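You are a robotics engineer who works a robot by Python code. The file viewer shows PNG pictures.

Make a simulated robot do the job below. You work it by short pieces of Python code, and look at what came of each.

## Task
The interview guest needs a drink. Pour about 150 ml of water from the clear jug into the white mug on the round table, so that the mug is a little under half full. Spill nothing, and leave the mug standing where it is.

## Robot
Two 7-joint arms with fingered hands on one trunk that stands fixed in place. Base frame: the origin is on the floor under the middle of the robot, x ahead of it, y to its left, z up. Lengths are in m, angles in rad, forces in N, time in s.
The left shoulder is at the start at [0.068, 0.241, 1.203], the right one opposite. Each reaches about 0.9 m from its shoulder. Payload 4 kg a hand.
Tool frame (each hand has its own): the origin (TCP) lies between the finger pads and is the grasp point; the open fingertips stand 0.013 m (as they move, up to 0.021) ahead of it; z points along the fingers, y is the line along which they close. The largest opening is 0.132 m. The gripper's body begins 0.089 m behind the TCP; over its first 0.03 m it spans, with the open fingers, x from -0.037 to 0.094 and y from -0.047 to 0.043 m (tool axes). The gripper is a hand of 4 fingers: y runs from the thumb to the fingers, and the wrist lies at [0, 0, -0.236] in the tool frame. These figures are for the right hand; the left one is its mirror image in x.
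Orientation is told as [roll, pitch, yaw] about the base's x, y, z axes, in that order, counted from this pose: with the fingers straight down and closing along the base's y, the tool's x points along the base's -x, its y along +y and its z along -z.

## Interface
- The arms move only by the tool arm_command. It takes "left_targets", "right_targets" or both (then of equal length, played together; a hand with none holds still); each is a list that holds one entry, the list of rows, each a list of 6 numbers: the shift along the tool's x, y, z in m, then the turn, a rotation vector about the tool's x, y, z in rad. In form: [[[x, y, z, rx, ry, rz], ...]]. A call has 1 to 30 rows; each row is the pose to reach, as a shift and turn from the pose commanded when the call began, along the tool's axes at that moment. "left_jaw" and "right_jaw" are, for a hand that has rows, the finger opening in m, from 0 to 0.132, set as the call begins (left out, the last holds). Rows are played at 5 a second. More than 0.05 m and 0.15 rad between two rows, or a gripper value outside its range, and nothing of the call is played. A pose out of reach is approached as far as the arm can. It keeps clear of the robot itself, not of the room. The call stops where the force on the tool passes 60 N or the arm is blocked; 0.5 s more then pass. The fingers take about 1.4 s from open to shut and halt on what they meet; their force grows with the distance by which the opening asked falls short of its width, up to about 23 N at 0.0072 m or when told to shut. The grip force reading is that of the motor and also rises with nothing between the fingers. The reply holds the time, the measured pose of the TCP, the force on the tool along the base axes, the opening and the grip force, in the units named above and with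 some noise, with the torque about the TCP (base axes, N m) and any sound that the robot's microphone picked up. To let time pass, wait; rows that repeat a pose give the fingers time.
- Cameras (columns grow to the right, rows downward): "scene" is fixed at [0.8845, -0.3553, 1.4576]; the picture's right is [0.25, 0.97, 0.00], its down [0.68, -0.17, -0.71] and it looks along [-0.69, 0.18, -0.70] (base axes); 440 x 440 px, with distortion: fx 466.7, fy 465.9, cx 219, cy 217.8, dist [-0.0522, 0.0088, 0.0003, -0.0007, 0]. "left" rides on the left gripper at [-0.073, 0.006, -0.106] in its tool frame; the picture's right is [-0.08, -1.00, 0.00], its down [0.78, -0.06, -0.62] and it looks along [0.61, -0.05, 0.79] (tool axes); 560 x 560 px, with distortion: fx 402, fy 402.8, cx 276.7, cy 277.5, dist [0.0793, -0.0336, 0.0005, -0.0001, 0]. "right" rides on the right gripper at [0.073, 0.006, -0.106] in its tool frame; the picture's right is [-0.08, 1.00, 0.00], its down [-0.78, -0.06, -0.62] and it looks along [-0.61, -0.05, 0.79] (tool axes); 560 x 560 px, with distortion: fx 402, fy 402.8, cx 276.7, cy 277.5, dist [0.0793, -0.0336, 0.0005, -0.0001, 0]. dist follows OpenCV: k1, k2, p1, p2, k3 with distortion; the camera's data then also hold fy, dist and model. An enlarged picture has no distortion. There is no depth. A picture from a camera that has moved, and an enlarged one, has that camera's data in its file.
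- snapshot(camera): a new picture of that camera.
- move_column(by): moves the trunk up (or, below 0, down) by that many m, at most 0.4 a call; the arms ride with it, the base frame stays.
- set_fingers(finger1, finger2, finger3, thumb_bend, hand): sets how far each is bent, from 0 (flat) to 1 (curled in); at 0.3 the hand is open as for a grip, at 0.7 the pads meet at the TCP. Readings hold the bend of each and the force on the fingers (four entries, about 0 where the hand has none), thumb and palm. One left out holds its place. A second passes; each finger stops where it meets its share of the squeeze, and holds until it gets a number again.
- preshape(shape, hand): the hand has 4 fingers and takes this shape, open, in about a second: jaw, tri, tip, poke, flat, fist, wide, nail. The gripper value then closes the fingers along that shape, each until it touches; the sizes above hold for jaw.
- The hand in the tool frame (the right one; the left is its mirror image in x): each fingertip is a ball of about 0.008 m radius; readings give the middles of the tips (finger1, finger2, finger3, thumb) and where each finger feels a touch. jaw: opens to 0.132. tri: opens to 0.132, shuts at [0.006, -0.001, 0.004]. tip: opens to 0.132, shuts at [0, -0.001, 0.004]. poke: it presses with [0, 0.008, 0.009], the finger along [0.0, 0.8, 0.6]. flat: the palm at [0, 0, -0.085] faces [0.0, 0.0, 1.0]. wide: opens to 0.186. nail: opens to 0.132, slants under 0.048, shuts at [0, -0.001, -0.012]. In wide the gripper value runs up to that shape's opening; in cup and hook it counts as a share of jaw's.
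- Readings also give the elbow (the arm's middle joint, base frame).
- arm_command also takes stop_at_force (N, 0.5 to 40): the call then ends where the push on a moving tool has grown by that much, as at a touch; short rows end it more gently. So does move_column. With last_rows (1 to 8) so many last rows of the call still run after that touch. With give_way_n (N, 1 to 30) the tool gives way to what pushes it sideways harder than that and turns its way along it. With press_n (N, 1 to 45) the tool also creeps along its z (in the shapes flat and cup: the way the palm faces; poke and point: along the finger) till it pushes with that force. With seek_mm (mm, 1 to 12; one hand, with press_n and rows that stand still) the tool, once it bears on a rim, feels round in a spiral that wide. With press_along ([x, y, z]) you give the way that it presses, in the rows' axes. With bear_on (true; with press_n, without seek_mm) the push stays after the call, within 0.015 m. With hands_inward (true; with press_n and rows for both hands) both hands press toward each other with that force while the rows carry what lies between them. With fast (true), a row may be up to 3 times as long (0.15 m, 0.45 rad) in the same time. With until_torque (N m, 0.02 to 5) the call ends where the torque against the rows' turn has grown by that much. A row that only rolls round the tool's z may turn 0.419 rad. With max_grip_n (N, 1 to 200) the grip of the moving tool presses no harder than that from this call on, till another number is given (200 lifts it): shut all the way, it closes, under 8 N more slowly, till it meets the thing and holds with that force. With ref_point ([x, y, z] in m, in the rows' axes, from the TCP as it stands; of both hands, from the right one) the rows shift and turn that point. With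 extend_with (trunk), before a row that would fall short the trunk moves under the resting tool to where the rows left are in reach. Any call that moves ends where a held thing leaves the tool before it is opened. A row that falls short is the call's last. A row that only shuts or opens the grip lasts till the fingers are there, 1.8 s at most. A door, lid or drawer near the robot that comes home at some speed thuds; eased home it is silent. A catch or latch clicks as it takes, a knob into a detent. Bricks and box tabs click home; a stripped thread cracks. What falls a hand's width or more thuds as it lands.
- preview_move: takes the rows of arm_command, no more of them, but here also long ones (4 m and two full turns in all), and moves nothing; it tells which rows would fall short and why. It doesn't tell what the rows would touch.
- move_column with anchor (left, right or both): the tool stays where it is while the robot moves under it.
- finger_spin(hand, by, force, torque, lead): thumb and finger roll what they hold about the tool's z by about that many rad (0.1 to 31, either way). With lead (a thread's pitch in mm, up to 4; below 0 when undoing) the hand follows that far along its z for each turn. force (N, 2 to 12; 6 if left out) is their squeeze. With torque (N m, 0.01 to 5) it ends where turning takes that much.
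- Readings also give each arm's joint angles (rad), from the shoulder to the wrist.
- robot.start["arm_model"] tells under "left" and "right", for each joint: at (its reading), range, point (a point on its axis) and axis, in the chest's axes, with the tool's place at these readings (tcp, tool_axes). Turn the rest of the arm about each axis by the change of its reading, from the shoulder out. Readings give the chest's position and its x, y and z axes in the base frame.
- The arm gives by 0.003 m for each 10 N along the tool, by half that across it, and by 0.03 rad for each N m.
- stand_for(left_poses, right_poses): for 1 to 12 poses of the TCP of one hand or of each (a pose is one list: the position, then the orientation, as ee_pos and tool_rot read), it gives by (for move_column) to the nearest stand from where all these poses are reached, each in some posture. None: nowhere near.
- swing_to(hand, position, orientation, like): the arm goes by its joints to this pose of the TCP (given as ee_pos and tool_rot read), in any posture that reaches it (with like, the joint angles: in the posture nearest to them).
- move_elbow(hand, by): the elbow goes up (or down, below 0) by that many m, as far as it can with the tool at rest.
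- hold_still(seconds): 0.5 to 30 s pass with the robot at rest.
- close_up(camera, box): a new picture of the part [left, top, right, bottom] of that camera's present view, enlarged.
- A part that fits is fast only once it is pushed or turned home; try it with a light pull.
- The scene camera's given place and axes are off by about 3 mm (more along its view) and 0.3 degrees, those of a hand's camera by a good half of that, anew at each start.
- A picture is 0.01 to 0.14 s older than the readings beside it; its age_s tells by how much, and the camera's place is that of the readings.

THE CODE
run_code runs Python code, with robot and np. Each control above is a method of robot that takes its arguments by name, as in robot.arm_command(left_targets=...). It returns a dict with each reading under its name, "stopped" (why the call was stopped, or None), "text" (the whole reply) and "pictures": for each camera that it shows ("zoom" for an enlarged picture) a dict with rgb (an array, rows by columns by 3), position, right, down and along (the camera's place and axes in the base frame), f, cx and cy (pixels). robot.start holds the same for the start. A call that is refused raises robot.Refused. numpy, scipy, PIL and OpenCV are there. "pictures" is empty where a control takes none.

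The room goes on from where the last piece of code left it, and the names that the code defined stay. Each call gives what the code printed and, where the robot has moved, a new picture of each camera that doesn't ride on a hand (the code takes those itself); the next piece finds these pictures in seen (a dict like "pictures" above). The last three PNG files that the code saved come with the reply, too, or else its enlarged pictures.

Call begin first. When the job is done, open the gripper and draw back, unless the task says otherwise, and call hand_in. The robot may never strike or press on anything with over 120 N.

Request:
begin()

```text
The code runs in /workdir/runs/start0.
t: 0.0
left_ee_pos: [0.46, -0.0245, 1.0717]
left_tool_rot: [0.0, 0.0, 0.0]
left_contact_force: [0.5, -0.5, -0.5]
left_torque: [-0.01, -0.03, -0.02]
left_gripper_width: 0.1319
left_gripper_force: 0.0
left_shape: jaw
left_bend: [0.3, 0.3, 0.3, 0.3]
left_finger forces: [0.0, 0.0, 0.1, 0.1, 0.1, 0.0]
left_fingertips: [[-0.0229, 0.074, 0.0044], [-0.0003, 0.0738, 0.0052], [0.0224, 0.0744, 0.0046], [-0.0005, -0.0763, 0.0051]]
left_joint angles: [2.243, 0.154, 1.175, 1.688, 2.155, 1.264, -0.251]
left_elbow: [0.3608, 0.2672, 1.3856]
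right_ee_pos: [0.3085, -0.4432, 1.0637]
right_tool_rot: [0.0, 0.0, -0.001]
right_contact_force: [0.3, 0.0, -0.2]
right_torque: [0.02, 0.0, 0.04]
right_gripper_width: 0.132
right_gripper_force: 0.1
right_shape: jaw
right_bend: [0.3, 0.3, 0.3, 0.3]
right_finger forces: [0.0, 0.0, 0.0, 0.1, 0.0, 0.1]
right_fingertips: [[0.0233, 0.0744, 0.005], [0.0, 0.0742, 0.0048], [-0.0234, 0.0745, 0.0049], [0.0002, -0.075, 0.0039]]
right_joint angles: [2.525, -0.297, -1.124, 2.293, -2.22, 0.998, -0.03]
right_elbow: [0.2896, -0.1664, 1.4538]
trunk travel left (down, up): [-0.216, 0.135]
chest position: [0.0486, 0.0, 1.2042]
chest axes: [[0.9975, 0.0, -0.0712], [0.0, 1.0, 0.0], [0.0712, 0.0, 0.9975]]
at 0 s; pictures: scene
```

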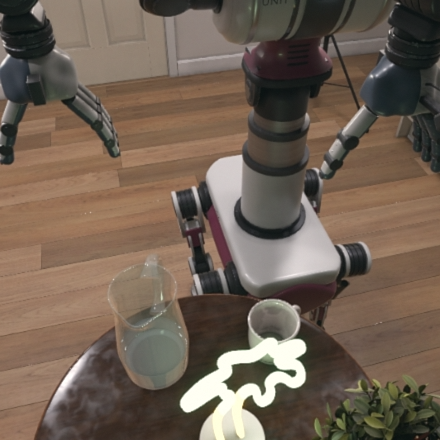

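```python
from PIL import Image
import cv2, json
print(robot.start.keys())
print({k:v for k,v in robot.start['pictures']['scene'].items() if k!='rgb'})
print(robot.start['arm_model'])
def save(p,name): Image.fromarray(np.asarray(p['rgb']).astype(np.uint8)).save(name)
L=robot.snapshot(camera='left')['pictures']['left']
R=robot.snapshot(camera='right')['pictures']['right']
Z=robot.close_up(camera='scene',box=[90,230,330,440])['pictures']['zoom']
save(L,'l.png');save(R,'r.png');save(Z,'z.png')
for p in (L,R,Z): print({k:v for k,v in p.items() if k!='rgb'}, p['rgb'].shape)
```

```text
dict_keys(['stopped', 'text', 't', 'left_ee_pos', 'left_tool_rot', 'left_contact_force', 'left_torque', 'left_gripper_width', 'left_gripper_force', 'left_shape', 'left_bend', 'left_finger forces', 'left_fingertips', 'left_joint angles', 'left_elbow', 'right_ee_pos', 'right_tool_rot', 'right_contact_force', 'right_torque', 'right_gripper_width', 'right_gripper_force', 'right_shape', 'right_bend', 'right_finger forces', 'right_fingertips', 'right_joint angles', 'right_elbow', 'trunk travel left (down, up)', 'chest position', 'chest axes', 'pictures', 'arm_model'])
{'position': array([ 0.8845, -0.3553,  1.4576]), 'right': array([0.2467, 0.9691, 0.    ]), 'down': array([ 0.6824, -0.1737, -0.71  ]), 'along': array([-0.6881,  0.1751, -0.7042]), 'f': 466.7, 'cx': 219.0, 'cy': 217.8, 'fy': 465.9, 'dist': array([-0.0522,  0.0088,  0.0003, -0.0007,  0.    ]), 'model': 'radial', 'age_s': 0.098}
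{'left': {'at': [2.24222, 0.15289, 1.17426, 1.68721, 2.15618, 1.26344, -0.2515], 'range': [[-1.15192, 2.96706], [-0.40143, 2.56563], [-2.56563, 2.56563], [0.03491, 2.51327], [-2.86234, 2.86234], [-2.00713, 2.00713], [-3.00197, 3.00197]], 'point': [[0.02, 0.1702, 0.0], [0.02, 0.2412, 0.0], [0.0997, 0.2569, 0.0633], [0.2962, 0.2657, 0.2045], [0.347, 0.1735, 0.1934], [0.4026, -0.0253, 0.132], [0.4065, -0.0253, 0.0771]], 'axis': [[0.0, -1.0, 0.0], [-0.622, 0.0, 0.783], [-0.7738, -0.1523, -0.6148], [0.5277, 0.3818, -0.7588], [-0.2581, 0.9231, 0.285], [0.9661, 0.2488, 0.0689], [-0.0711, 0.0, 0.9975]], 'slides': [False, False, False, False, False, False, False], 'tcp': [0.4194, -0.0253, -0.1038], 'tool_axes': [[-0.9975, 0.0, -0.0711], [0.0, 1.0, 0.0], [0.0711, 0.0, -0.9975]]}, 'right': {'at': [2.52584, -0.29618, -1.12486, 2.29389, -2.22023, 0.99815, -0.03037], 'range': [[-1.15192, 2.96706], [-0.40143, 2.56563], [-2.56563, 2.56563], [0.03491, 2.51327], [-2.86234, 2.86234], [-2.00713, 2.00713], [-3.00197, 3.00197]], 'point': [[0.02, -0.1702, 0.0], [0.02, -0.2412, 0.0], [0.0769, -0.2111, 0.0804], [0.2249, -0.1673, 0.2669], [0.2489, -0.2631, 0.2291], [0.2516, -0.4441, 0.1123], [0.2555, -0.4441, 0.0574]], 'axis': [[0.0, -1.0, 0.0], [0.8164, 0.0, -0.5775], [0.5524, 0.2919, 0.7808], [0.6638, 0.4126, -0.6238], [0.0125, -0.8401, -0.5423], [0.997, -0.031, 0.071], [0.0711, -0.0001, -0.9975]], 'slides': [False, False, False, False, False, False, False], 'tcp': [0.2684, -0.4442, -0.1235], 'tool_axes': [[-0.9975, 0.0006, -0.0711], [0.0006, 1.0, -0.0001], [0.0711, -0.0001, -0.9975]]}}
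{'position': array([ 0.5319, -0.0209,  1.1778]), 'right': array([ 7.72e-02, -9.97e-01, -1.00e-04]), 'down': array([-0.784 , -0.0608,  0.6178]), 'along': array([-0.6159, -0.0476, -0.7864]), 'f': 402.0, 'cx': 276.7, 'cy': 277.5, 'fy': 402.8, 'dist': array([ 0.0793, -0.0336,  0.0005, -0.0001,  0.    ]), 'model': 'radial', 'age_s': 0.107} (560, 560, 3)
{'position': array([ 0.2343, -0.4383,  1.1684]), 'right': array([ 7.78e-02,  9.97e-01, -5.00e-04]), 'down': array([ 0.7843, -0.0609,  0.6173]), 'along': array([ 0.6154, -0.0484, -0.7867]), 'f': 402.0, 'cx': 276.7, 'cy': 277.5, 'fy': 402.8, 'dist': array([ 0.0793, -0.0336,  0.0005, -0.0001,  0.    ]), 'model': 'radial', 'age_s': 0.129} (560, 560, 3)
{'position': array([ 0.8845, -0.3553,  1.4576]), 'right': array([0.2467, 0.9691, 0.    ]), 'down': array([ 0.6824, -0.1737, -0.71  ]), 'along': array([-0.6881,  0.1751, -0.7042]), 'f': 843.1, 'cx': 236.2, 'cy': 25.7, 'age_s': 0.098} (440, 440, 3)
at 0 s; pictures: l.png, r.png, z.png
```

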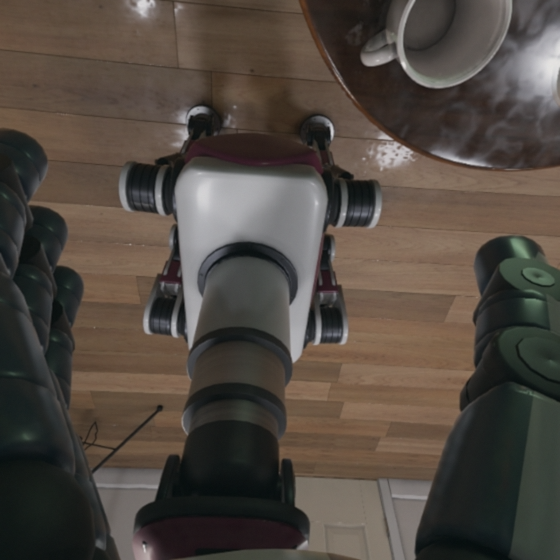

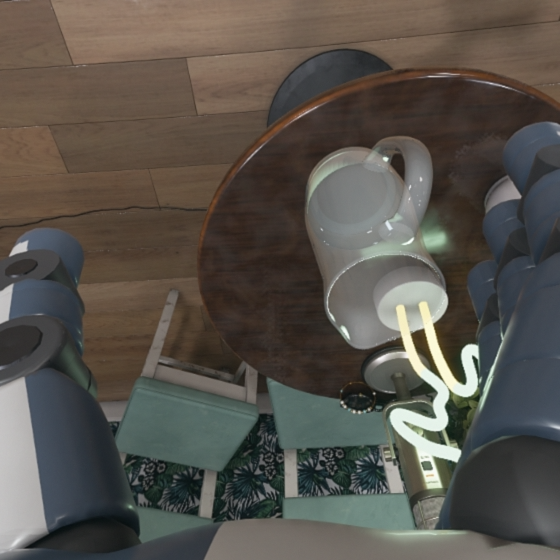

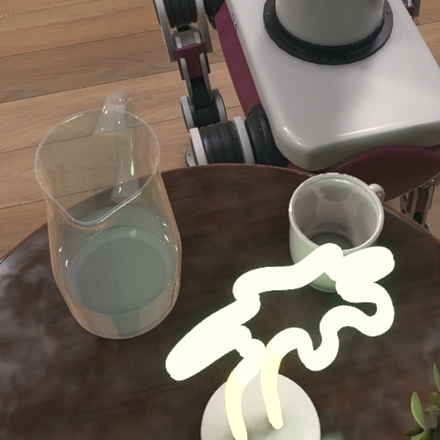

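```python
from scipy.spatial.transform import Rotation as Rot
from scipy.optimize import least_squares
def ray(p,u,v):
    f=p['f']; fy=p.get('fy',f)
    x=(u-p['cx'])/f; y=(v-p['cy'])/fy
    if 'dist' in p and p['dist'] is not None:
        K=np.array([[f,0,p['cx']],[0,fy,p['cy']],[0,0,1.]])
        x,y=cv2.undistortPoints(np.array([[[u,v]]],float),K,np.array(p['dist'],float))[0,0]
    d=np.array(p['right'])*x+np.array(p['down'])*y+np.array(p['along'])
    return np.array(p['position'],float), d/np.linalg.norm(d)
def proj(p,P):
    P=np.atleast_2d(P)-np.array(p['position'])
    x=P@np.array(p['right']);y=P@np.array(p['down']);z=P@np.array(p['along'])
    x=x/z;y=y/z
    if 'dist' in p and p['dist'] is not None:
        k1,k2,p1,p2,k3=p['dist']; r2=x*x+y*y; s=1+k1*r2+k2*r2**2+k3*r2**3
        x,y=x*s+2*p1*x*y+p2*(r2+2*x*x), y*s+p1*(r2+2*y*y)+2*p2*x*y
    return np.stack([p['cx']+p['f']*x,p['cy']+p.get('fy',p['f'])*y],1)
def tri(*obs):
    A=np.zeros((3,3));b=np.zeros(3);rs=[]
    for p,u,v in obs:
        o,d=ray(p,u,v);M=np.eye(3)-np.outer(d,d);A+=M;b+=M@o;rs.append((o,M))
    X=np.linalg.solve(A,b)
    return X,[round(float(np.linalg.norm(M@(X-o))),4) for o,M in rs]
def onz(p,u,v,z):
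    o,d=ray(p,u,v);return o+d*(z-o[2])/d[2]
def zoom(cam,box,name=None,up=2):
    p=robot.close_up(camera=cam,box=box)['pictures']['zoom']
    if up!=1:
        p=dict(p);p['rgb']=cv2.resize(np.asarray(p['rgb']),None,fx=up,fy=up,interpolation=cv2.INTER_CUBIC)
        p['f']*=up;p['cx']=(p['cx']+.5)*up-.5;p['cy']=(p['cy']+.5)*up-.5
        if 'fy' in p:p['fy']*=up
    if name: save(p,name)
    return p
S0=robot.start['pictures']['scene']
Zs_j=zoom('scene',[80,245,230,395],'a.png')
Zr_j=zoom('right',[260,125,490,355],'b.png',up=1.5)
Zs_m=zoom('scene',[230,280,320,370],'c.png')
for p in (Zs_j,Zr_j,Zs_m): print(p['rgb'].shape,p['f'],p['cx'],p['cy'])
```

```text
(880, 880, 3) 2697.2 813.9 -157.3
(840, 840, 3) 1482.6 65.05000000000001 555.8499999999999
(880, 880, 3) 4498.6 -103.9 -601.1
at 0 s; pictures: a.png, b.png, c.png
```

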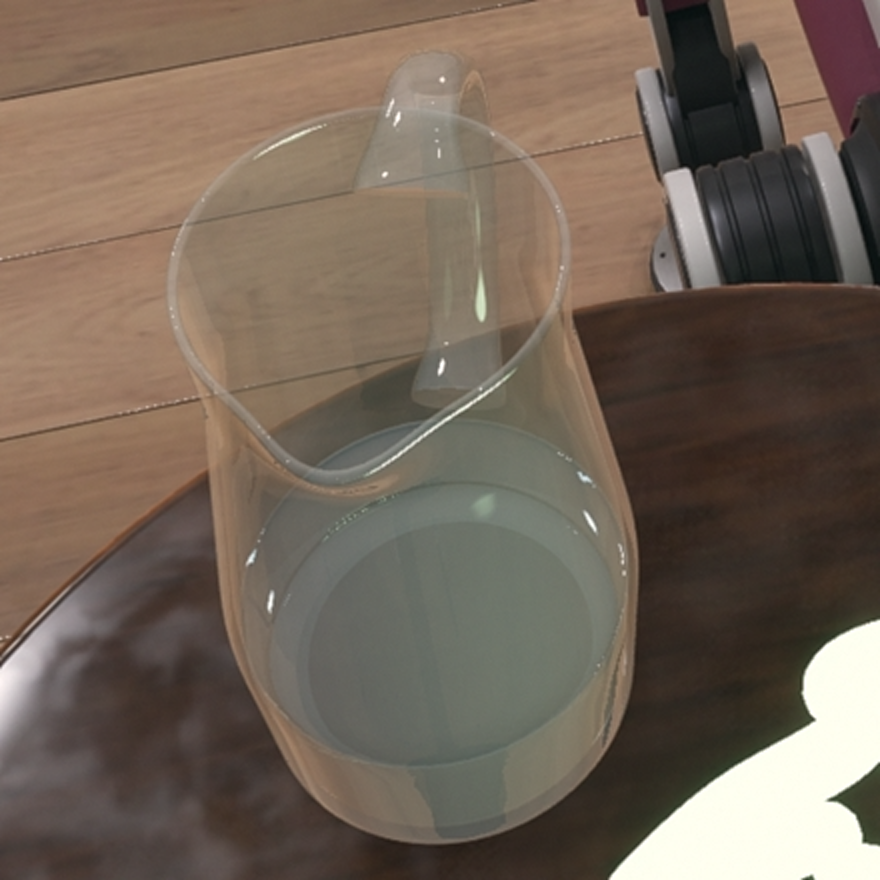

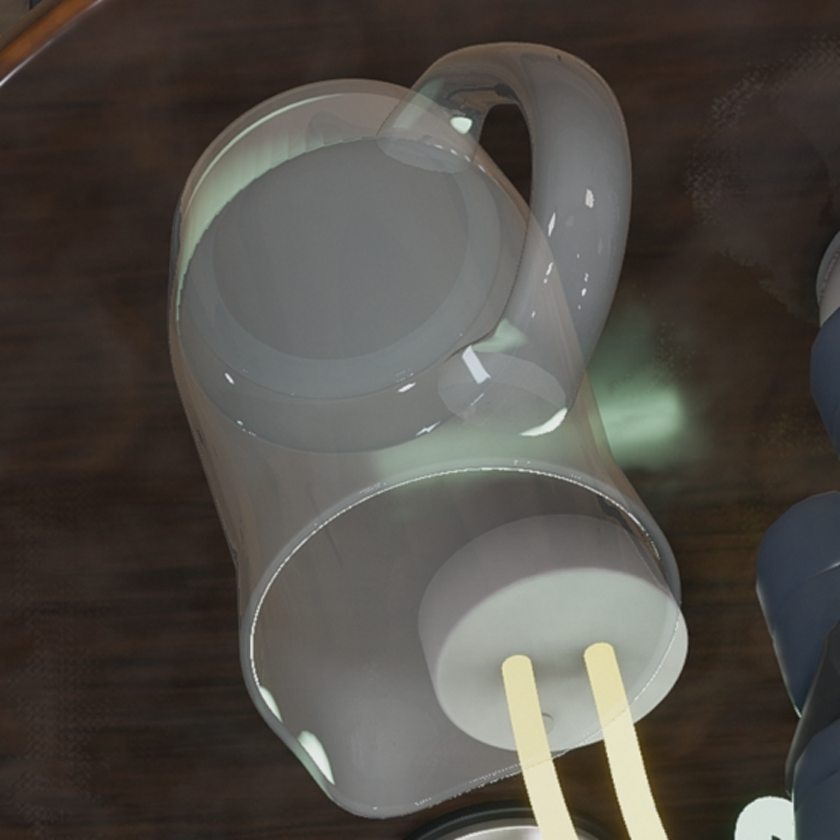

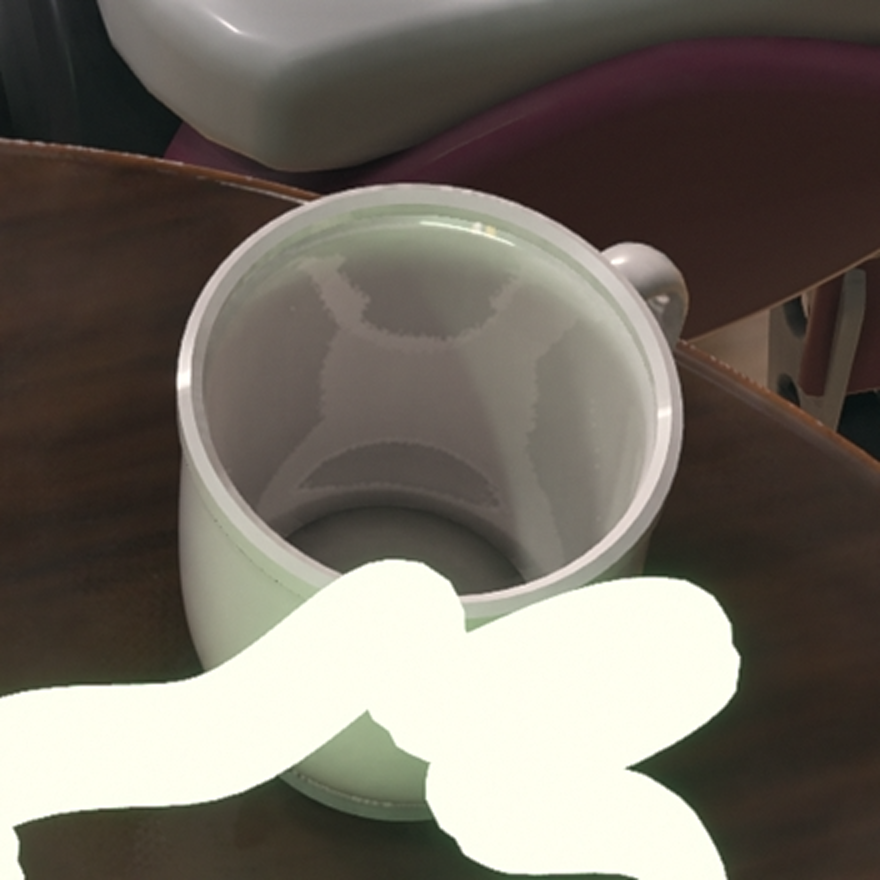

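```python
print('spout',tri((Zs_j,330,478),(Zr_j,368,812)))
print('h top',tri((Zs_j,410,190),(Zr_j,503,393)))
print('h bot',tri((Zs_j,458,395),(Zr_j,425,148)))
def fitcircle(obs,x0,fixz=None):
    def res(x):
        r=[]
        for p,pts in obs:
            for u,v in pts:
                P=onz(p,u,v,x[2] if fixz is None else fixz); r.append(np.hypot(P[0]-x[0],P[1]-x[1])-x[3])
        return np.array(r)
    s=least_squares(res,x0);return s.x.round(4),np.abs(s.fun).max().round(4)
print('jug rim',fitcircle([(Zs_j,[(172,290),(185,225),(250,150),(370,110),(470,120),(540,170),(566,240),(555,300)]),(Zr_j,[(245,640),(275,560),(370,485),(490,464),(590,487),(660,545),(678,600)])],[.5,-.4,.9,.05]))
print('water',fitcircle([(Zs_j,[(243,610),(270,510),(350,440),(440,420),(540,445),(610,510),(628,590),(600,680),(520,750),(420,767),(330,748),(270,695)]),(Zr_j,[(180,320),(200,390),(260,440),(340,453),(420,433),(200,225),(270,160),(360,138)])],[.5,-.4,.8,.05]))
print('table',fitcircle([(S0,[(42,420),(62,378),(100,338),(200,295),(240,295),(330,335),(360,367)]),(R,[(197,260),(210,200),(260,135),(330,90),(430,68),(520,85),(210,325),(250,365),(300,388)]),(L,[(302,10),(325,62),(370,120),(430,155),(520,170)])],[.6,-.3,.7,.3]))
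Zl_m=zoom('left',[350,0,530,180],'a.png',up=1.5)
Zr_2=zoom('right',[320,260,560,500],'b.png',up=1.5)
Zs_2=zoom('scene',[170,290,320,440],'c.png')
```

```text
spout (array([ 0.52553507, -0.38174688,  0.90995563]), [0.0015, 0.0015])
h top (array([ 0.42135824, -0.35115361,  0.87871115]), [0.0014, 0.0014])
h bot (array([ 0.41090256, -0.34757121,  0.76424305]), [0.0018, 0.0018])
jug rim (array([ 0.4668, -0.3644,  0.9109,  0.0492]), np.float64(0.0022))
water (array([ 0.4659, -0.3631,  0.7531,  0.0565]), np.float64(0.0024))
table (array([ 0.6287, -0.2992,  0.6944,  0.2879]), np.float64(0.0055))
at 0 s; pictures: a.png, b.png, c.png
```

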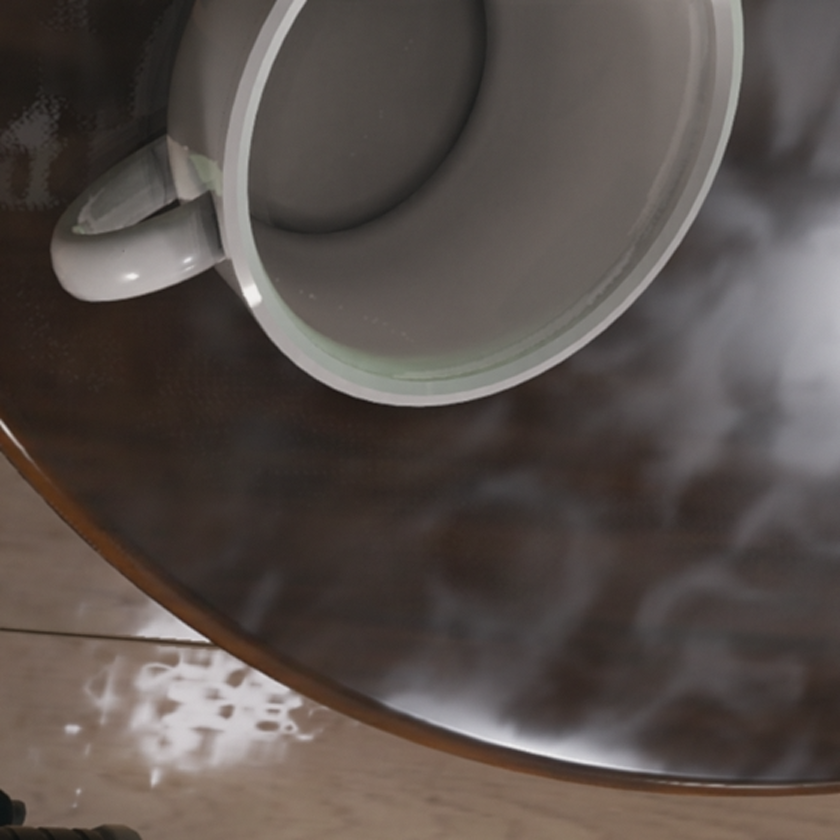

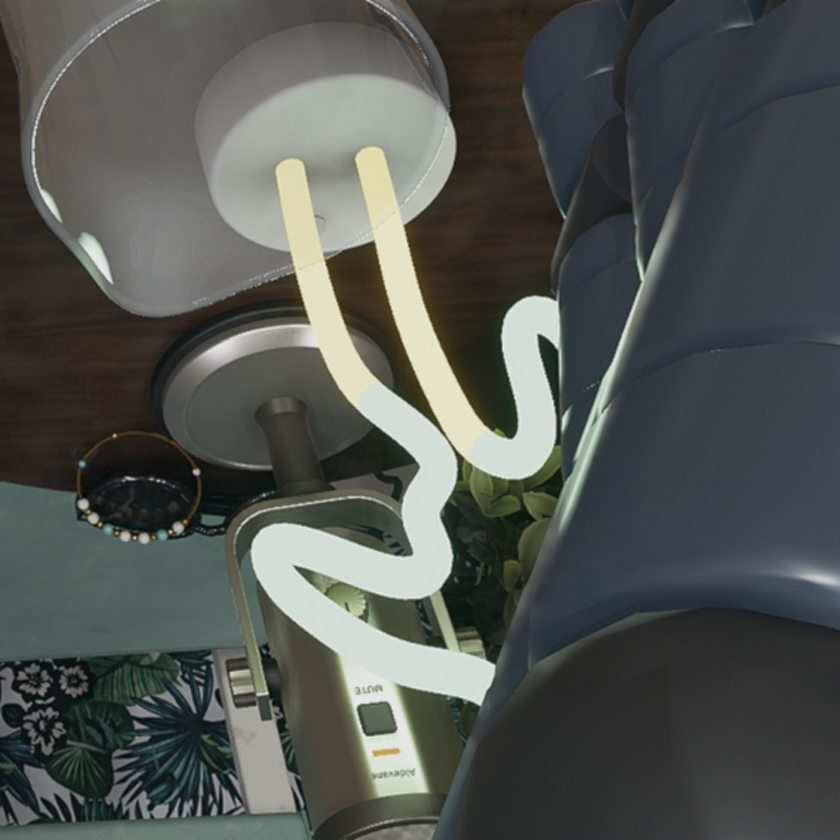

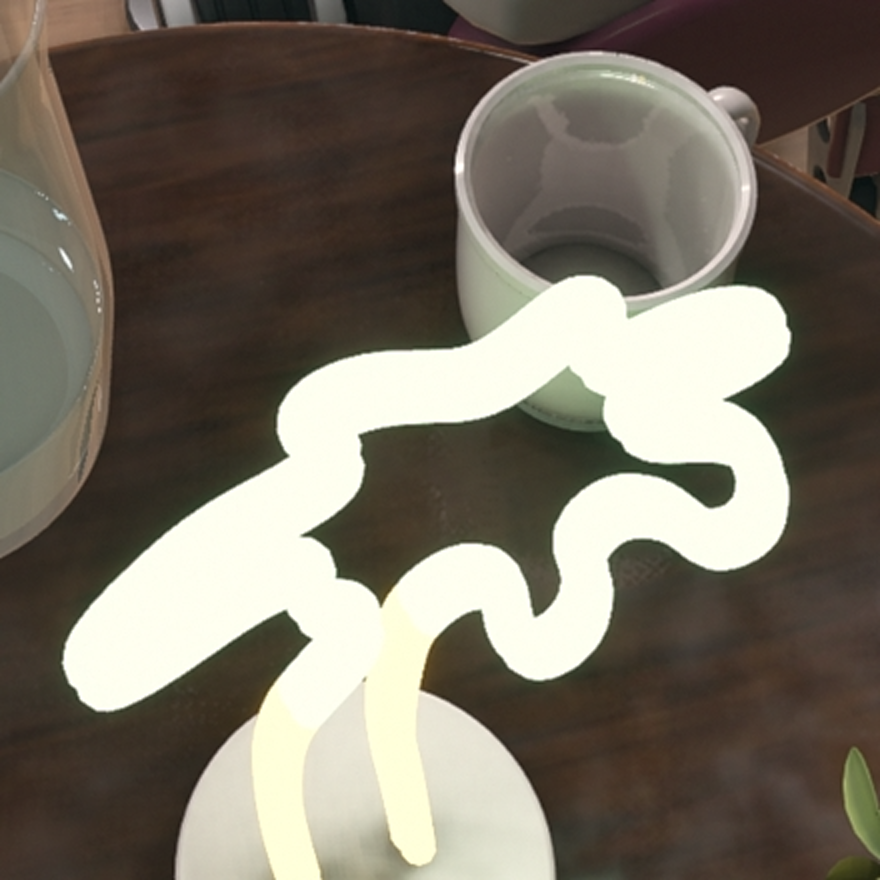

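```python
print('mug rim outer',fitcircle([(Zs_m,[(177,385),(200,290),(290,210),(400,184),(520,200),(620,270),(672,350),(683,430),(650,520),(570,585),(200,480),(260,555)]),(Zl_m,[(224,190),(235,100),(275,5),(245,300),(310,372),(420,407),(540,372),(650,275),(720,150),(744,30)])],[.5,-.2,.8,.04]))
print('mug rim inner',fitcircle([(Zs_m,[(193,385),(215,295),(298,224),(400,200),(515,216),(608,280),(655,355),(660,430),(630,505),(560,568),(217,470),(270,535)]),(Zl_m,[(247,190),(258,105),(305,5),(265,285),(322,358),(420,392),(532,360),(640,265),(708,145),(731,30)])],[.5,-.2,.8,.04]))
print('mug floor',fitcircle([(Zs_m,[(287,540),(330,513),(390,505),(450,515),(500,545),(525,580)]),(Zl_m,[(255,217),(320,234),(390,212),(450,150),(482,80),(487,20)])],[.5,-.2,.7,.03]))
print('lamp tube1',tri((Zs_2,412,850),(Zr_2,370,155)))
print('lamp junction1',tri((Zs_2,412,615),(Zr_2,478,447)))
print('lamp junction2',tri((Zs_2,290,705),(Zr_2,370,398)))
print('lamp leftmost',tri((Zs_2,95,675),(Zr_2,272,550)))
```

```text
mug rim outer (array([ 0.4953, -0.163 ,  0.7991,  0.0428]), np.float64(0.001))
mug rim inner (array([ 0.4953, -0.1635,  0.7999,  0.0394]), np.float64(0.0011))
mug floor (array([ 0.4959, -0.1627,  0.7162,  0.0291]), np.float64(0.0011))
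lamp tube1 (array([ 0.63784231, -0.25960831,  0.73384093]), [0.0002, 0.0002])
lamp junction1 (array([ 0.63808622, -0.26445863,  0.87605766]), [0.0002, 0.0002])
lamp junction2 (array([ 0.64093791, -0.29268104,  0.85203869]), [0.0003, 0.0003])
lamp leftmost (array([ 0.64641571, -0.33655698,  0.90505589]), [0.0005, 0.0005])
at 0 s; pictures: none, as the robot has not moved
```

```python
R0=np.diag([-1.,1,-1])
def rpy2R(r): return Rot.from_euler('xyz',r).as_matrix()@R0
def R2rpy(Rm): return Rot.from_matrix(Rm@R0.T).as_euler('xyz')
def side(phi,down=0):
    phi=np.radians(phi);d=np.radians(down)
    z=np.array([np.cos(phi)*np.cos(d),np.sin(phi)*np.cos(d),-np.sin(d)])
    y=np.array([np.sin(phi),-np.cos(phi),0]);x=np.cross(y,z)
    return np.stack([x,y,z],1)
AM=robot.start['arm_model']
def fk(hand,q,chest):
    m=AM[hand];Rm=np.eye(3);t=np.zeros(3);pts=[]
    for i in range(7):
        a=np.array(m['axis'][i]);a/=np.linalg.norm(a);p=np.array(m['point'][i])
        pts.append(Rm@p+t)
        Ri=Rot.from_rotvec(a*(q[i]-m['at'][i])).as_matrix()
        t=t+Rm@(p-Ri@p);Rm=Rm@Ri
    cp,cR=chest
    return cp+cR@(Rm@np.array(m['tcp'])+t), cR@Rm@np.array(m['tool_axes']).T, [cp+cR@p for p in pts]
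def chest_of(r): return np.array(r['chest position']),np.array(r['chest axes']).T
ch0=chest_of(robot.start)
print(fk('right',robot.start['right_joint angles'],ch0))
def ik(hand,P,Rm,chest,q0,w=0.003):
    rg=np.array(AM[hand]['range'])
    def res(q):
        p,r,_=fk(hand,q,chest)
        return np.r_[p-P,0.3*Rot.from_matrix(r@Rm.T).as_rotvec(),w*(q-q0)]
    s=least_squares(res,np.clip(q0,rg[:,0]+.03,rg[:,1]-.03),bounds=(rg[:,0]+.02,rg[:,1]-.02))
    return s.x,np.linalg.norm(s.fun[:6])
JC=np.array([0.4665,-0.3635]);MC=np.array([0.4953,-0.163])
for phi in (60,73,90,100):
    d=np.array([np.cos(np.radians(phi)),np.sin(np.radians(phi))])
    poses=[list(np.r_[JC-d*b,0.825])+list(R2rpy(side(phi))) for b in (0.11,-0.02)]
    print(phi,robot.stand_for(right_poses=poses)['text'])
```

```text
(array([ 0.30797063, -0.44418228,  1.06181827]), array([[-1.00006834e+00, -6.66567150e-04, -6.34090370e-04],
       [-6.57343514e-04,  9.99999502e-01, -9.17603397e-04],
       [ 6.34753796e-04, -9.59597728e-04, -1.00006796e+00]]), [array([ 0.06855 , -0.1702  ,  1.202776]), array([ 0.06855 , -0.2412  ,  1.202776]), array([ 0.13108048, -0.21101924,  1.27885211]), array([ 0.29212996, -0.16701353,  1.45416766]), array([ 0.31351794, -0.26280223,  1.41480126]), array([ 0.30812781, -0.44388899,  1.29822472]), array([ 0.30807976, -0.44393401,  1.24318432])])
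solution.py:74: UserWarning: Gimbal lock detected. Setting third angle to zero since it is not possible to uniquely determine all angles.
60 by: -0.1
73 by: -0.2
90 by: -0.2
100 by: None
at 0 s; pictures: scene
```

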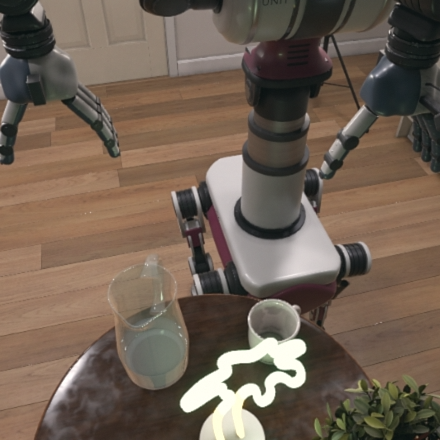

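```python
import warnings; warnings.filterwarnings('ignore')
np.set_printoptions(precision=3,suppress=True,linewidth=150)
rng=np.random.default_rng(0)
def sols(hand,P,Rm,chest,n=14):
    rg=np.array(AM[hand]['range']);out=[]
    for i in range(n):
        q0=rg[:,0]+(rg[:,1]-rg[:,0])*rng.uniform(.15,.85,7)
        q,e=ik(hand,P,Rm,chest,q0,w=0.0005)
        if e<0.002: out.append(q)
    return out
ch=(ch0[0]+[0,0,-0.2],ch0[1])
for phi in (-17,73,90):
    print('phi',phi)
    P=np.r_[JC,0.825] if phi>0 else np.array([0.385,-0.338,0.825])
    for q in sols('right',P,side(phi),ch,10):
        print(q,fk('right',q,ch)[2][3])
```

```text
phi -17
phi 73
[ 1.949  1.46   0.685  1.566  0.256 -1.259 -0.614] [ 0.13  -0.58   0.998]
[ 2.115  1.428  0.479  1.566  0.307 -1.271 -0.655] [ 0.137 -0.579  1.007]
[ 2.096  1.432  0.504  1.566 -2.842  1.269  2.492] [ 0.136 -0.579  1.006]
[ 0.377  0.365 -2.418  1.566  1.855  1.987 -2.632] [ 0.185 -0.382  0.711]
[ 1.676  1.484  0.996  1.566  0.207 -1.251 -0.574] [ 0.124 -0.581  0.988]
[ 2.057  0.537 -0.553  1.566 -1.856  1.987  1.825] [ 0.341 -0.43   1.095]
[ 2.057  0.537 -0.553  1.566 -1.856  1.987  1.825] [ 0.341 -0.43   1.095]
phi 90
[ 1.431  1.297  1.29   1.288  0.075 -1.59  -0.48 ] [ 0.185 -0.564  0.969]
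[ 1.08   1.301  1.761  1.288 -0.051 -1.588 -0.379] [ 0.173 -0.564  0.943]
[ 0.645  1.227  2.387  1.288 -0.248 -1.612 -0.22 ] [ 0.161 -0.557  0.901]
[ 1.862  1.201  0.646  1.288  0.293 -1.622 -0.655] [ 0.212 -0.555  1.01 ]
[ 2.014  0.65  -0.313  1.288 -2.165  1.987  1.99 ] [ 0.328 -0.456  1.073]
[ 2.014  0.65  -0.313  1.288 -2.165  1.987  1.99 ] [ 0.328 -0.456  1.073]
[ 0.555  1.187  2.545  1.288 -0.316 -1.628 -0.167] [ 0.158 -0.553  0.887]
[ 2.051  1.002  0.169  1.288 -2.575  1.72   2.274] [ 0.254 -0.528  1.05 ]
at 0 s; pictures: none, as the robot has not moved
```

```python
qa=np.array(robot.start['right_joint angles'])
Pt=np.array([0.40,-0.55,1.12]);Rt=side(65,5)
qb,e=ik('right',Pt,Rt,ch0,np.array([1.6,1.3,1.0,1.4,0.1,-1.4,-0.5]));print(qb,e)
for s in np.linspace(0,1,11):
    p,r,pts=fk('right',qa+(qb-qa)*s,ch0);print(round(s,1),p,r[:,2],pts[3],pts[5])
print(R2rpy(Rt))
```

```text
[ 1.719  1.734  1.317  1.227 -0.05  -1.628 -0.177] 3.210489561355446e-05
0.0 [ 0.308 -0.444  1.062] [-0.001 -0.001 -1.   ] [ 0.292 -0.167  1.454] [ 0.308 -0.444  1.298]
0.1 [ 0.372 -0.463  0.98 ] [ 0.083 -0.015 -0.997] [ 0.321 -0.232  1.437] [ 0.353 -0.459  1.215]
0.2 [ 0.425 -0.459  0.903] [ 0.17  -0.019 -0.985] [ 0.339 -0.297  1.408] [ 0.385 -0.455  1.136]
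0.3 [ 0.461 -0.445  0.842] [ 0.217 -0.026 -0.976] [ 0.344 -0.358  1.373] [ 0.41  -0.438  1.073]
0.4 [ 0.48  -0.427  0.801] [ 0.195 -0.017 -0.981] [ 0.336 -0.414  1.335] [ 0.434 -0.423  1.032]
0.5 [ 0.484 -0.409  0.781] [ 0.114  0.058 -0.992] [ 0.313 -0.465  1.296] [ 0.457 -0.422  1.015]
0.6 [ 0.482 -0.392  0.788] [ 0.028  0.234 -0.972] [ 0.278 -0.508  1.26 ] [ 0.475 -0.447  1.018]
0.7 [ 0.482 -0.387  0.828] [ 0.014  0.488 -0.873] [ 0.232 -0.543  1.23 ] [ 0.479 -0.503  1.034]
0.8 [ 0.482 -0.41   0.902] [ 0.109  0.733 -0.671] [ 0.175 -0.569  1.207] [ 0.457 -0.583  1.06 ]
0.9 [ 0.463 -0.469  1.003] [ 0.276  0.879 -0.389] [ 0.111 -0.583  1.195] [ 0.398 -0.676  1.095]
1.0 [ 0.4  -0.55  1.12] [ 0.421  0.903 -0.087] [ 0.043 -0.585  1.193] [ 0.301 -0.763  1.141]
[ 0.     1.484 -2.007]
at 0 s; pictures: none, as the robot has not moved
```

```python
state={'r':robot.start}
CMD={'left':(np.array(robot.start['left_ee_pos']),rpy2R(robot.start['left_tool_rot'])),'right':(np.array(robot.start['right_ee_pos']),rpy2R(robot.start['right_tool_rot']))}
def upd(r):
    if 'right_ee_pos' in r: state['r']=r
    return r
def cur(hand):
    r=state['r'];return np.array(r[hand+'_ee_pos']),rpy2R(r[hand+'_tool_rot'])
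def rows_from(base,poses):
    p0,R_0=base
    return [list(map(float,np.r_[R_0.T@(p-p0),Rot.from_matrix(R_0.T@Rm).as_rotvec()])) for p,Rm in poses]
def line(a,b,step=0.03,astep=0.1,ease=True):
    rv=Rot.from_matrix(b[1]@a[1].T).as_rotvec()
    n=int(np.ceil(max(np.linalg.norm(b[0]-a[0])/step,np.linalg.norm(rv)/astep,1)*(1.5 if ease else 1)))
    out=[]
    for i in range(1,n+1):
        s=i/n
        if ease: s=s*s*(3-2*s)
        out.append((a[0]+(b[0]-a[0])*s,Rot.from_rotvec(rv*s).as_matrix()@a[1]))
    return out
def brief(r,hand):
    print('t',r['t'],'stopped',r['stopped'],'pos',r[hand+'_ee_pos'],'z',rpy2R(r[hand+'_tool_rot'])[:,2],'F',r[hand+'_contact_force'],'T',r[hand+'_torque'],'w',r[hand+'_gripper_width'],'q',r[hand+'_joint angles'],'elb',r[hand+'_elbow'])
def play(hand,poses,verbose=True,**kw):
    r=None
    for i in range(0,len(poses),30):
        ps=poses[i:i+30]
        r=upd(robot.arm_command(**{hand+'_targets':[rows_from(CMD[hand],ps)]},**kw))
        CMD[hand]=ps[-1]
        p,Rm=cur(hand)
        err=np.linalg.norm(p-ps[-1][0]),np.linalg.norm(Rot.from_matrix(Rm@ps[-1][1].T).as_rotvec())
        if r['stopped'] or err[0]>0.012 or err[1]>0.08:
            print('!! short',err,r['text']);CMD[hand]=(p,Rm);r['short']=True;break
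    if verbose: brief(r,hand)
    return r
def goto(hand,P,Rm=None,step=0.04,astep=0.12,**kw):
    if Rm is None: Rm=CMD[hand][1]
    return play(hand,line(CMD[hand],(np.array(P,float),Rm),step,astep),**kw)
def snap(cam,name=None):
    p=robot.snapshot(camera=cam)['pictures'][cam]
    if name: save(p,name)
    return p
r=goto('right',[0.27,-0.50,1.12],rpy2R([0,0,-1.4]))
P1=snap('right','a.png')
r=goto('right',[0.27,-0.58,1.15],Rot.from_rotvec([-0.6,0,0]).as_matrix()@rpy2R([0,0,-1.4]))
P2=snap('right','b.png')
print(r['text'])
```

```text
t 4.0 stopped None pos [0.2703, -0.501, 1.1186] z [ 0.001  0.002 -1.   ] F [-0.3, -0.9, -0.4] T [0.04, 0.04, 0.01] w 0.132 q [2.32, -0.218, -1.545, 2.173, -2.199, 1.319, 1.107] elb [0.3349, -0.1972, 1.418]
t 6.8 stopped None pos [0.2695, -0.5806, 1.15] z [-0.003 -0.563 -0.826] F [0.6, 0.0, 0.3] T [0.02, 0.02, -0.01] w 0.132 q [1.637, -0.225, -2.091, 2.316, -1.62, 1.436, 0.85] elb [0.4081, -0.1899, 1.2177]
t: 6.8
left_ee_pos: [0.4599, -0.0243, 1.0717]
left_tool_rot: [0.0, 0.0, 0.0]
left_contact_force: [-0.5, 0.1, -0.2]
left_torque: [0.0, 0.0, -0.01]
left_gripper_width: 0.1319
left_gripper_force: 0.0
left_shape: jaw
left_bend: [0.3, 0.3, 0.3, 0.3]
left_finger forces: [0.1, 0.1, 0.0, 0.0, 0.0, 0.0]
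left_fingertips: [[-0.0229, 0.074, 0.0044], [-0.0003, 0.0738, 0.0052], [0.0224, 0.0744, 0.0046], [-0.0005, -0.0763, 0.0051]]
left_joint angles: [2.236, 0.154, 1.175, 1.686, 2.152, 1.264, -0.25]
left_elbow: [0.3608, 0.2672, 1.3856]
right_ee_pos: [0.2695, -0.5806, 1.15]
right_tool_rot: [-0.119, -0.588, -1.364]
right_contact_force: [0.6, 0.0, 0.3]
right_torque: [0.02, 0.02, -0.01]
right_gripper_width: 0.132
right_gripper_force: 0.1
right_shape: jaw
right_bend: [0.3, 0.3, 0.3, 0.3]
right_finger forces: [0.0, 0.1, 0.0, 0.0, 0.0, 0.1]
right_fingertips: [[0.0233, 0.0744, 0.005], [0.0, 0.0742, 0.0048], [-0.0234, 0.0745, 0.0049], [0.0002, -0.075, 0.0039]]
right_joint angles: [1.637, -0.225, -2.091, 2.316, -1.62, 1.436, 0.85]
right_elbow: [0.4081, -0.1899, 1.2177]
right joints allow a turn about the tool's z of: [2.094, -3.84]
trunk travel left (down, up): [-0.216, 0.135]
chest position: [0.0478, 0.0005, 1.2062]
chest axes: [[0.9976, 0.0, -0.0689], [0.0, 1.0, -0.0002], [0.0689, 0.0002, 0.9976]]
at 7 s; pictures: scene, a.png, b.png
```

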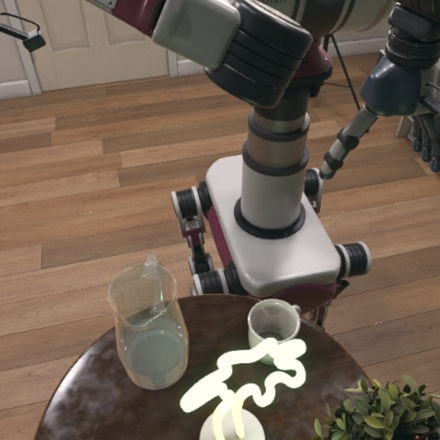

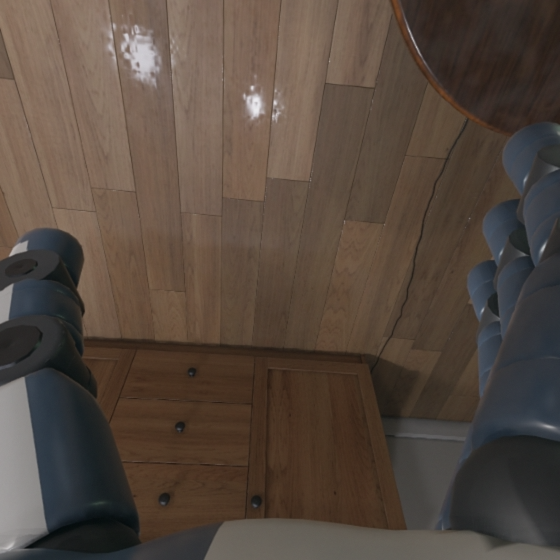

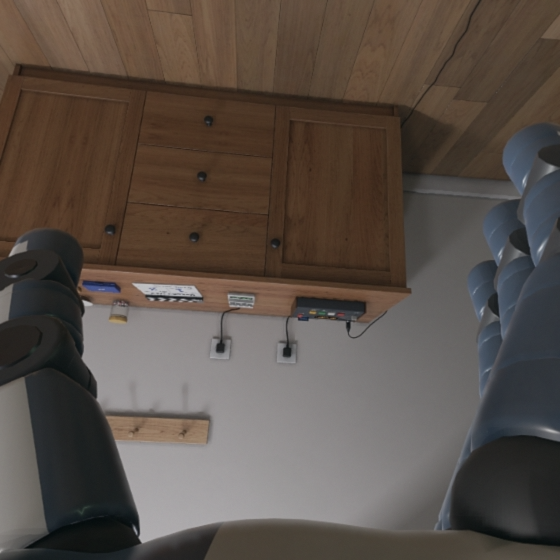

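```python
print(onz(P1,250,348,0))
qa=np.array(state['r']['right_joint angles']);chn=chest_of(state['r'])
for Pt,Rt,ql in [(np.array([0.48,-0.68,1.20]),side(10,0),[1.6,1.3,1.2,1.8,0.0,-0.5,-0.5]),(np.array([0.40,-0.80,1.20]),side(-20,0),[1.2,1.3,1.2,1.8,0.0,-0.3,-0.5])]:
    qb,e=ik('right',Pt,Rt,chn,np.array(ql));print(qb,e)
    for s in np.linspace(0,1,11):
        p,r,pts=fk('right',qa+(qb-qa)*s,chn);print(round(s,1),p,r[:,2],pts[3],pts[5])
```

```text
[ 0.277 -1.78   0.   ]
[ 1.577  1.956  1.589  1.557  0.085 -0.575 -0.073] 4.929045783562345e-05
0.0 [ 0.269 -0.58   1.15 ] [-0.003 -0.564 -0.826] [ 0.408 -0.19   1.219] [ 0.27  -0.447  1.345]
0.1 [ 0.212 -0.645  1.042] [-0.119 -0.469 -0.875] [ 0.411 -0.268  1.207] [ 0.241 -0.534  1.249]
0.2 [ 0.15  -0.659  0.919] [-0.171 -0.348 -0.922] [ 0.397 -0.342  1.194] [ 0.19  -0.577  1.137]
0.3 [ 0.106 -0.624  0.799] [-0.17  -0.217 -0.961] [ 0.369 -0.407  1.182] [ 0.146 -0.573  1.027]
0.4 [ 0.104 -0.554  0.701] [-0.123 -0.08  -0.989] [ 0.33  -0.462  1.173] [ 0.133 -0.535  0.935]
0.5 [ 0.154 -0.477  0.639] [-0.028  0.062 -0.998] [ 0.283 -0.507  1.168] [ 0.161 -0.492  0.875]
0.6 [ 0.253 -0.424  0.629] [ 0.131  0.2   -0.971] [ 0.23  -0.542  1.168] [ 0.222 -0.471  0.858]
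0.7 [ 0.377 -0.42   0.68 ] [ 0.363  0.305 -0.881] [ 0.171 -0.568  1.173] [ 0.291 -0.492  0.888]
0.8 [ 0.486 -0.477  0.798] [ 0.639  0.335 -0.693] [ 0.107 -0.582  1.183] [ 0.335 -0.557  0.962]
0.9 [ 0.532 -0.579  0.978] [ 0.879  0.275 -0.39 ] [ 0.038 -0.584  1.196] [ 0.325 -0.644  1.071]
1.0 [ 0.48 -0.68  1.2 ] [0.985 0.174 0.   ] [-0.033 -0.57   1.212] [ 0.247 -0.721  1.2  ]
[ 1.604  2.134  1.568  1.658  0.28  -0.132 -0.266] 2.5003212623581628e-05
0.0 [ 0.269 -0.58   1.15 ] [-0.003 -0.564 -0.826] [ 0.408 -0.19   1.219] [ 0.27  -0.447  1.345]
0.1 [ 0.212 -0.641  1.039] [-0.086 -0.449 -0.889] [ 0.411 -0.274  1.208] [ 0.233 -0.535  1.249]
0.2 [ 0.15  -0.653  0.917] [-0.1   -0.32  -0.942] [ 0.393 -0.353  1.195] [ 0.174 -0.577  1.14 ]
0.3 [ 0.11  -0.617  0.8  ] [-0.056 -0.198 -0.979] [ 0.36  -0.423  1.185] [ 0.123 -0.57   1.031]
0.4 [ 0.113 -0.554  0.706] [ 0.029 -0.098 -0.995] [ 0.314 -0.48   1.176] [ 0.106 -0.531  0.941]
0.5 [ 0.167 -0.493  0.649] [ 0.15  -0.02  -0.989] [ 0.259 -0.525  1.172] [ 0.132 -0.489  0.882]
0.6 [ 0.264 -0.464  0.641] [ 0.31   0.031 -0.95 ] [ 0.197 -0.558  1.172] [ 0.19  -0.472  0.866]
0.7 [ 0.376 -0.49   0.692] [ 0.514  0.037 -0.857] [ 0.13  -0.578  1.176] [ 0.254 -0.499  0.894]
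0.8 [ 0.463 -0.574  0.806] [ 0.734 -0.031 -0.678] [ 0.058 -0.584  1.185] [ 0.289 -0.567  0.966]
0.9 [ 0.48  -0.694  0.981] [ 0.904 -0.176 -0.389] [-0.016 -0.575  1.197] [ 0.267 -0.653  1.073]
1.0 [ 0.4 -0.8  1.2] [ 0.94  -0.342 -0.   ] [-0.09  -0.547  1.21 ] [ 0.178 -0.719  1.2  ]
at 7 s; pictures: none, as the robot has not moved
```

```python
Pt,Rt=np.array([0.48,-0.66,1.18]),side(15,10)
qb,e=ik('right',Pt,Rt,chn,np.array([1.6,1.3,1.2,1.8,0.0,-0.5,-0.5]));print(qb,e)
try:
    r=upd(robot.swing_to(hand='right',position=list(map(float,Pt)),orientation=list(map(float,R2rpy(Rt))),like=list(map(float,qb))))
    CMD['right']=(Pt,Rt);print(r['text']);print(cur('right'),Rt)
    P3=snap('right','a.png')
except robot.Refused as ex: print('refused',ex)
```

```text
[ 1.392  1.945  1.75   1.546 -0.128 -0.662  0.143] 8.438845314682599e-05
refused it found no way there; nothing moved
at 7 s; pictures: scene
```

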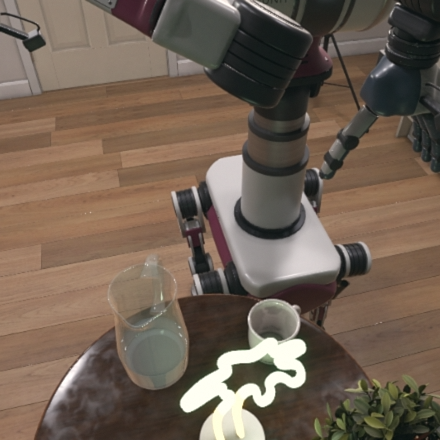

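```python
W=[qa,np.array([2.0,0.2,-1.7,1.6,-1.3,0.8,0.6]),np.array([2.3,0.55,-1.0,1.1,-0.9,0.3,0.4]),np.array([2.4,0.9,-0.1,1.0,-0.5,-0.2,0.1]),np.array([2.2,1.3,0.7,1.2,-0.2,-0.5,-0.1]),np.array([1.7,1.65,1.25,1.45,0,-0.9,-0.2])]
for a,b in zip(W[:-1],W[1:]):
    for s in (0,.33,.66):
        p,r,pts=fk('right',a+(b-a)*s,chn);print(round(s,1),p,r[:,2],r[:,0],pts[3],pts[5])
p,r,pts=fk('right',W[-1],chn);print(p,r[:,2],r[:,0],pts[3],pts[5])
```

```text
0 [ 0.269 -0.58   1.15 ] [-0.003 -0.564 -0.826] [-0.171  0.814 -0.555] [ 0.408 -0.19   1.219] [ 0.27  -0.447  1.345]
0.3 [ 0.297 -0.676  1.178] [ 0.025 -0.663 -0.748] [-0.286  0.713 -0.641] [ 0.408 -0.24   1.257] [ 0.292 -0.519  1.355]
0.7 [ 0.333 -0.763  1.198] [ 0.108 -0.741 -0.662] [-0.347  0.596 -0.724] [ 0.397 -0.289  1.293] [ 0.308 -0.588  1.355]
0 [ 0.374 -0.841  1.218] [ 0.221 -0.804 -0.552] [-0.329  0.472 -0.818] [ 0.375 -0.338  1.325] [ 0.322 -0.651  1.349]
0.3 [ 0.43  -0.875  1.182] [ 0.368 -0.777 -0.51 ] [-0.183  0.478 -0.859] [ 0.353 -0.376  1.343] [ 0.344 -0.691  1.303]
0.7 [ 0.489 -0.893  1.17 ] [ 0.487 -0.759 -0.432] [ 0.037  0.512 -0.858] [ 0.327 -0.41   1.355] [ 0.374 -0.714  1.272]
0 [ 0.541 -0.903  1.186] [ 0.561 -0.757 -0.336] [ 0.307  0.568 -0.764] [ 0.298 -0.442  1.363] [ 0.409 -0.724  1.265]
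0.3 [ 0.57 -0.88  1.12] [ 0.561 -0.709 -0.426] [ 0.473  0.698 -0.538] [ 0.281 -0.468  1.352] [ 0.437 -0.712  1.221]
0.7 [ 0.607 -0.837  1.08 ] [ 0.598 -0.601 -0.53 ] [ 0.575  0.782 -0.239] [ 0.262 -0.491  1.34 ] [ 0.465 -0.695  1.205]
0 [ 0.65  -0.779  1.079] [ 0.69  -0.416 -0.592] [0.583 0.804 0.114] [ 0.242 -0.511  1.328] [ 0.487 -0.681  1.219]
0.3 [ 0.666 -0.705  1.027] [ 0.741 -0.17  -0.65 ] [0.522 0.754 0.398] [ 0.226 -0.533  1.297] [ 0.49  -0.665  1.181]
0.7 [ 0.676 -0.638  1.027] [ 0.804  0.069 -0.59 ] [0.42  0.637 0.647] [ 0.203 -0.551  1.269] [ 0.486 -0.655  1.167]
0 [ 0.676 -0.592  1.075] [ 0.867  0.266 -0.421] [0.26  0.477 0.839] [ 0.174 -0.566  1.244] [ 0.471 -0.655  1.174]
0.3 [ 0.637 -0.556  1.049] [ 0.822  0.432 -0.371] [0.231 0.342 0.911] [ 0.146 -0.576  1.216] [ 0.443 -0.659  1.137]
0.7 [ 0.591 -0.535  1.05 ] [ 0.782  0.556 -0.282] [0.188 0.222 0.957] [ 0.11  -0.583  1.2  ] [ 0.406 -0.666  1.117]
[ 0.539 -0.523  1.072] [ 0.741  0.647 -0.18 ] [0.128 0.127 0.984] [ 0.07  -0.585  1.195] [ 0.364 -0.676  1.115]
at 7 s; pictures: none, as the robot has not moved
```

```python
def swingq(hand,q):
    p,Rm,_=fk(hand,q,chest_of(state['r']))
    Rm=Rot.from_matrix(Rm).as_matrix()
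    r=upd(robot.swing_to(hand=hand,position=list(map(float,p)),orientation=list(map(float,R2rpy(Rm))),like=list(map(float,q))))
    CMD[hand]=(p,Rm);brief(r,hand);return r
try:
    for q in W[1:]:
        r=swingq('right',q)
        if r['stopped']: break
except robot.Refused as ex: print('refused',ex)
P3=snap('right','a.png')
print(cur('right'),CMD['right'])
```

```text
t 9.2 stopped None pos [0.3729, -0.8413, 1.2191] z [ 0.215 -0.804 -0.554] F [0.0, -0.1, -0.7] T [0.02, 0.01, 0.02] w 0.132 q [1.99, 0.195, -1.688, 1.606, -1.297, 0.785, 0.593] elb [0.3733, -0.3383, 1.3316]
t 11.6 stopped None pos [0.5388, -0.9046, 1.195] z [ 0.563 -0.757 -0.333] F [0.5, -0.4, -0.8] T [0.02, 0.0, 0.03] w 0.132 q [2.299, 0.55, -1.004, 1.098, -0.902, 0.3, 0.405] elb [0.2977, -0.4458, 1.3688]
t 13.6 stopped None pos [0.6513, -0.7792, 1.088] z [ 0.695 -0.418 -0.586] F [-0.4, -0.2, -0.4] T [0.0, -0.02, 0.01] w 0.132 q [2.396, 0.894, -0.106, 0.998, -0.48, -0.195, 0.087] elb [0.2397, -0.5092, 1.3361]
t 15.4 stopped None pos [0.6754, -0.5913, 1.0837] z [ 0.869  0.265 -0.418] F [0.5, 0.2, 0.5] T [0.0, -0.02, -0.06] w 0.132 q [2.239, 1.292, 0.649, 1.21, -0.18, -0.492, -0.11] elb [0.1708, -0.5653, 1.2524]
t 16.9 stopped None pos [0.5387, -0.5224, 1.0787] z [ 0.745  0.643 -0.179] F [-0.1, 0.1, 0.3] T [0.01, 0.04, -0.03] w 0.132 q [1.868, 1.649, 1.075, 1.452, -0.01, -0.888, -0.204] elb [0.0676, -0.5867, 1.2013]
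(array([ 0.539, -0.522,  1.079]), array([[ 0.124,  0.656,  0.745],
       [ 0.13 , -0.755,  0.643],
       [ 0.984,  0.017, -0.179]])) (array([ 0.539, -0.523,  1.079]), array([[ 0.122,  0.659,  0.742],
       [ 0.127, -0.752,  0.647],
       [ 0.984,  0.016, -0.175]]))
at 17 s; pictures: scene, a.png
```

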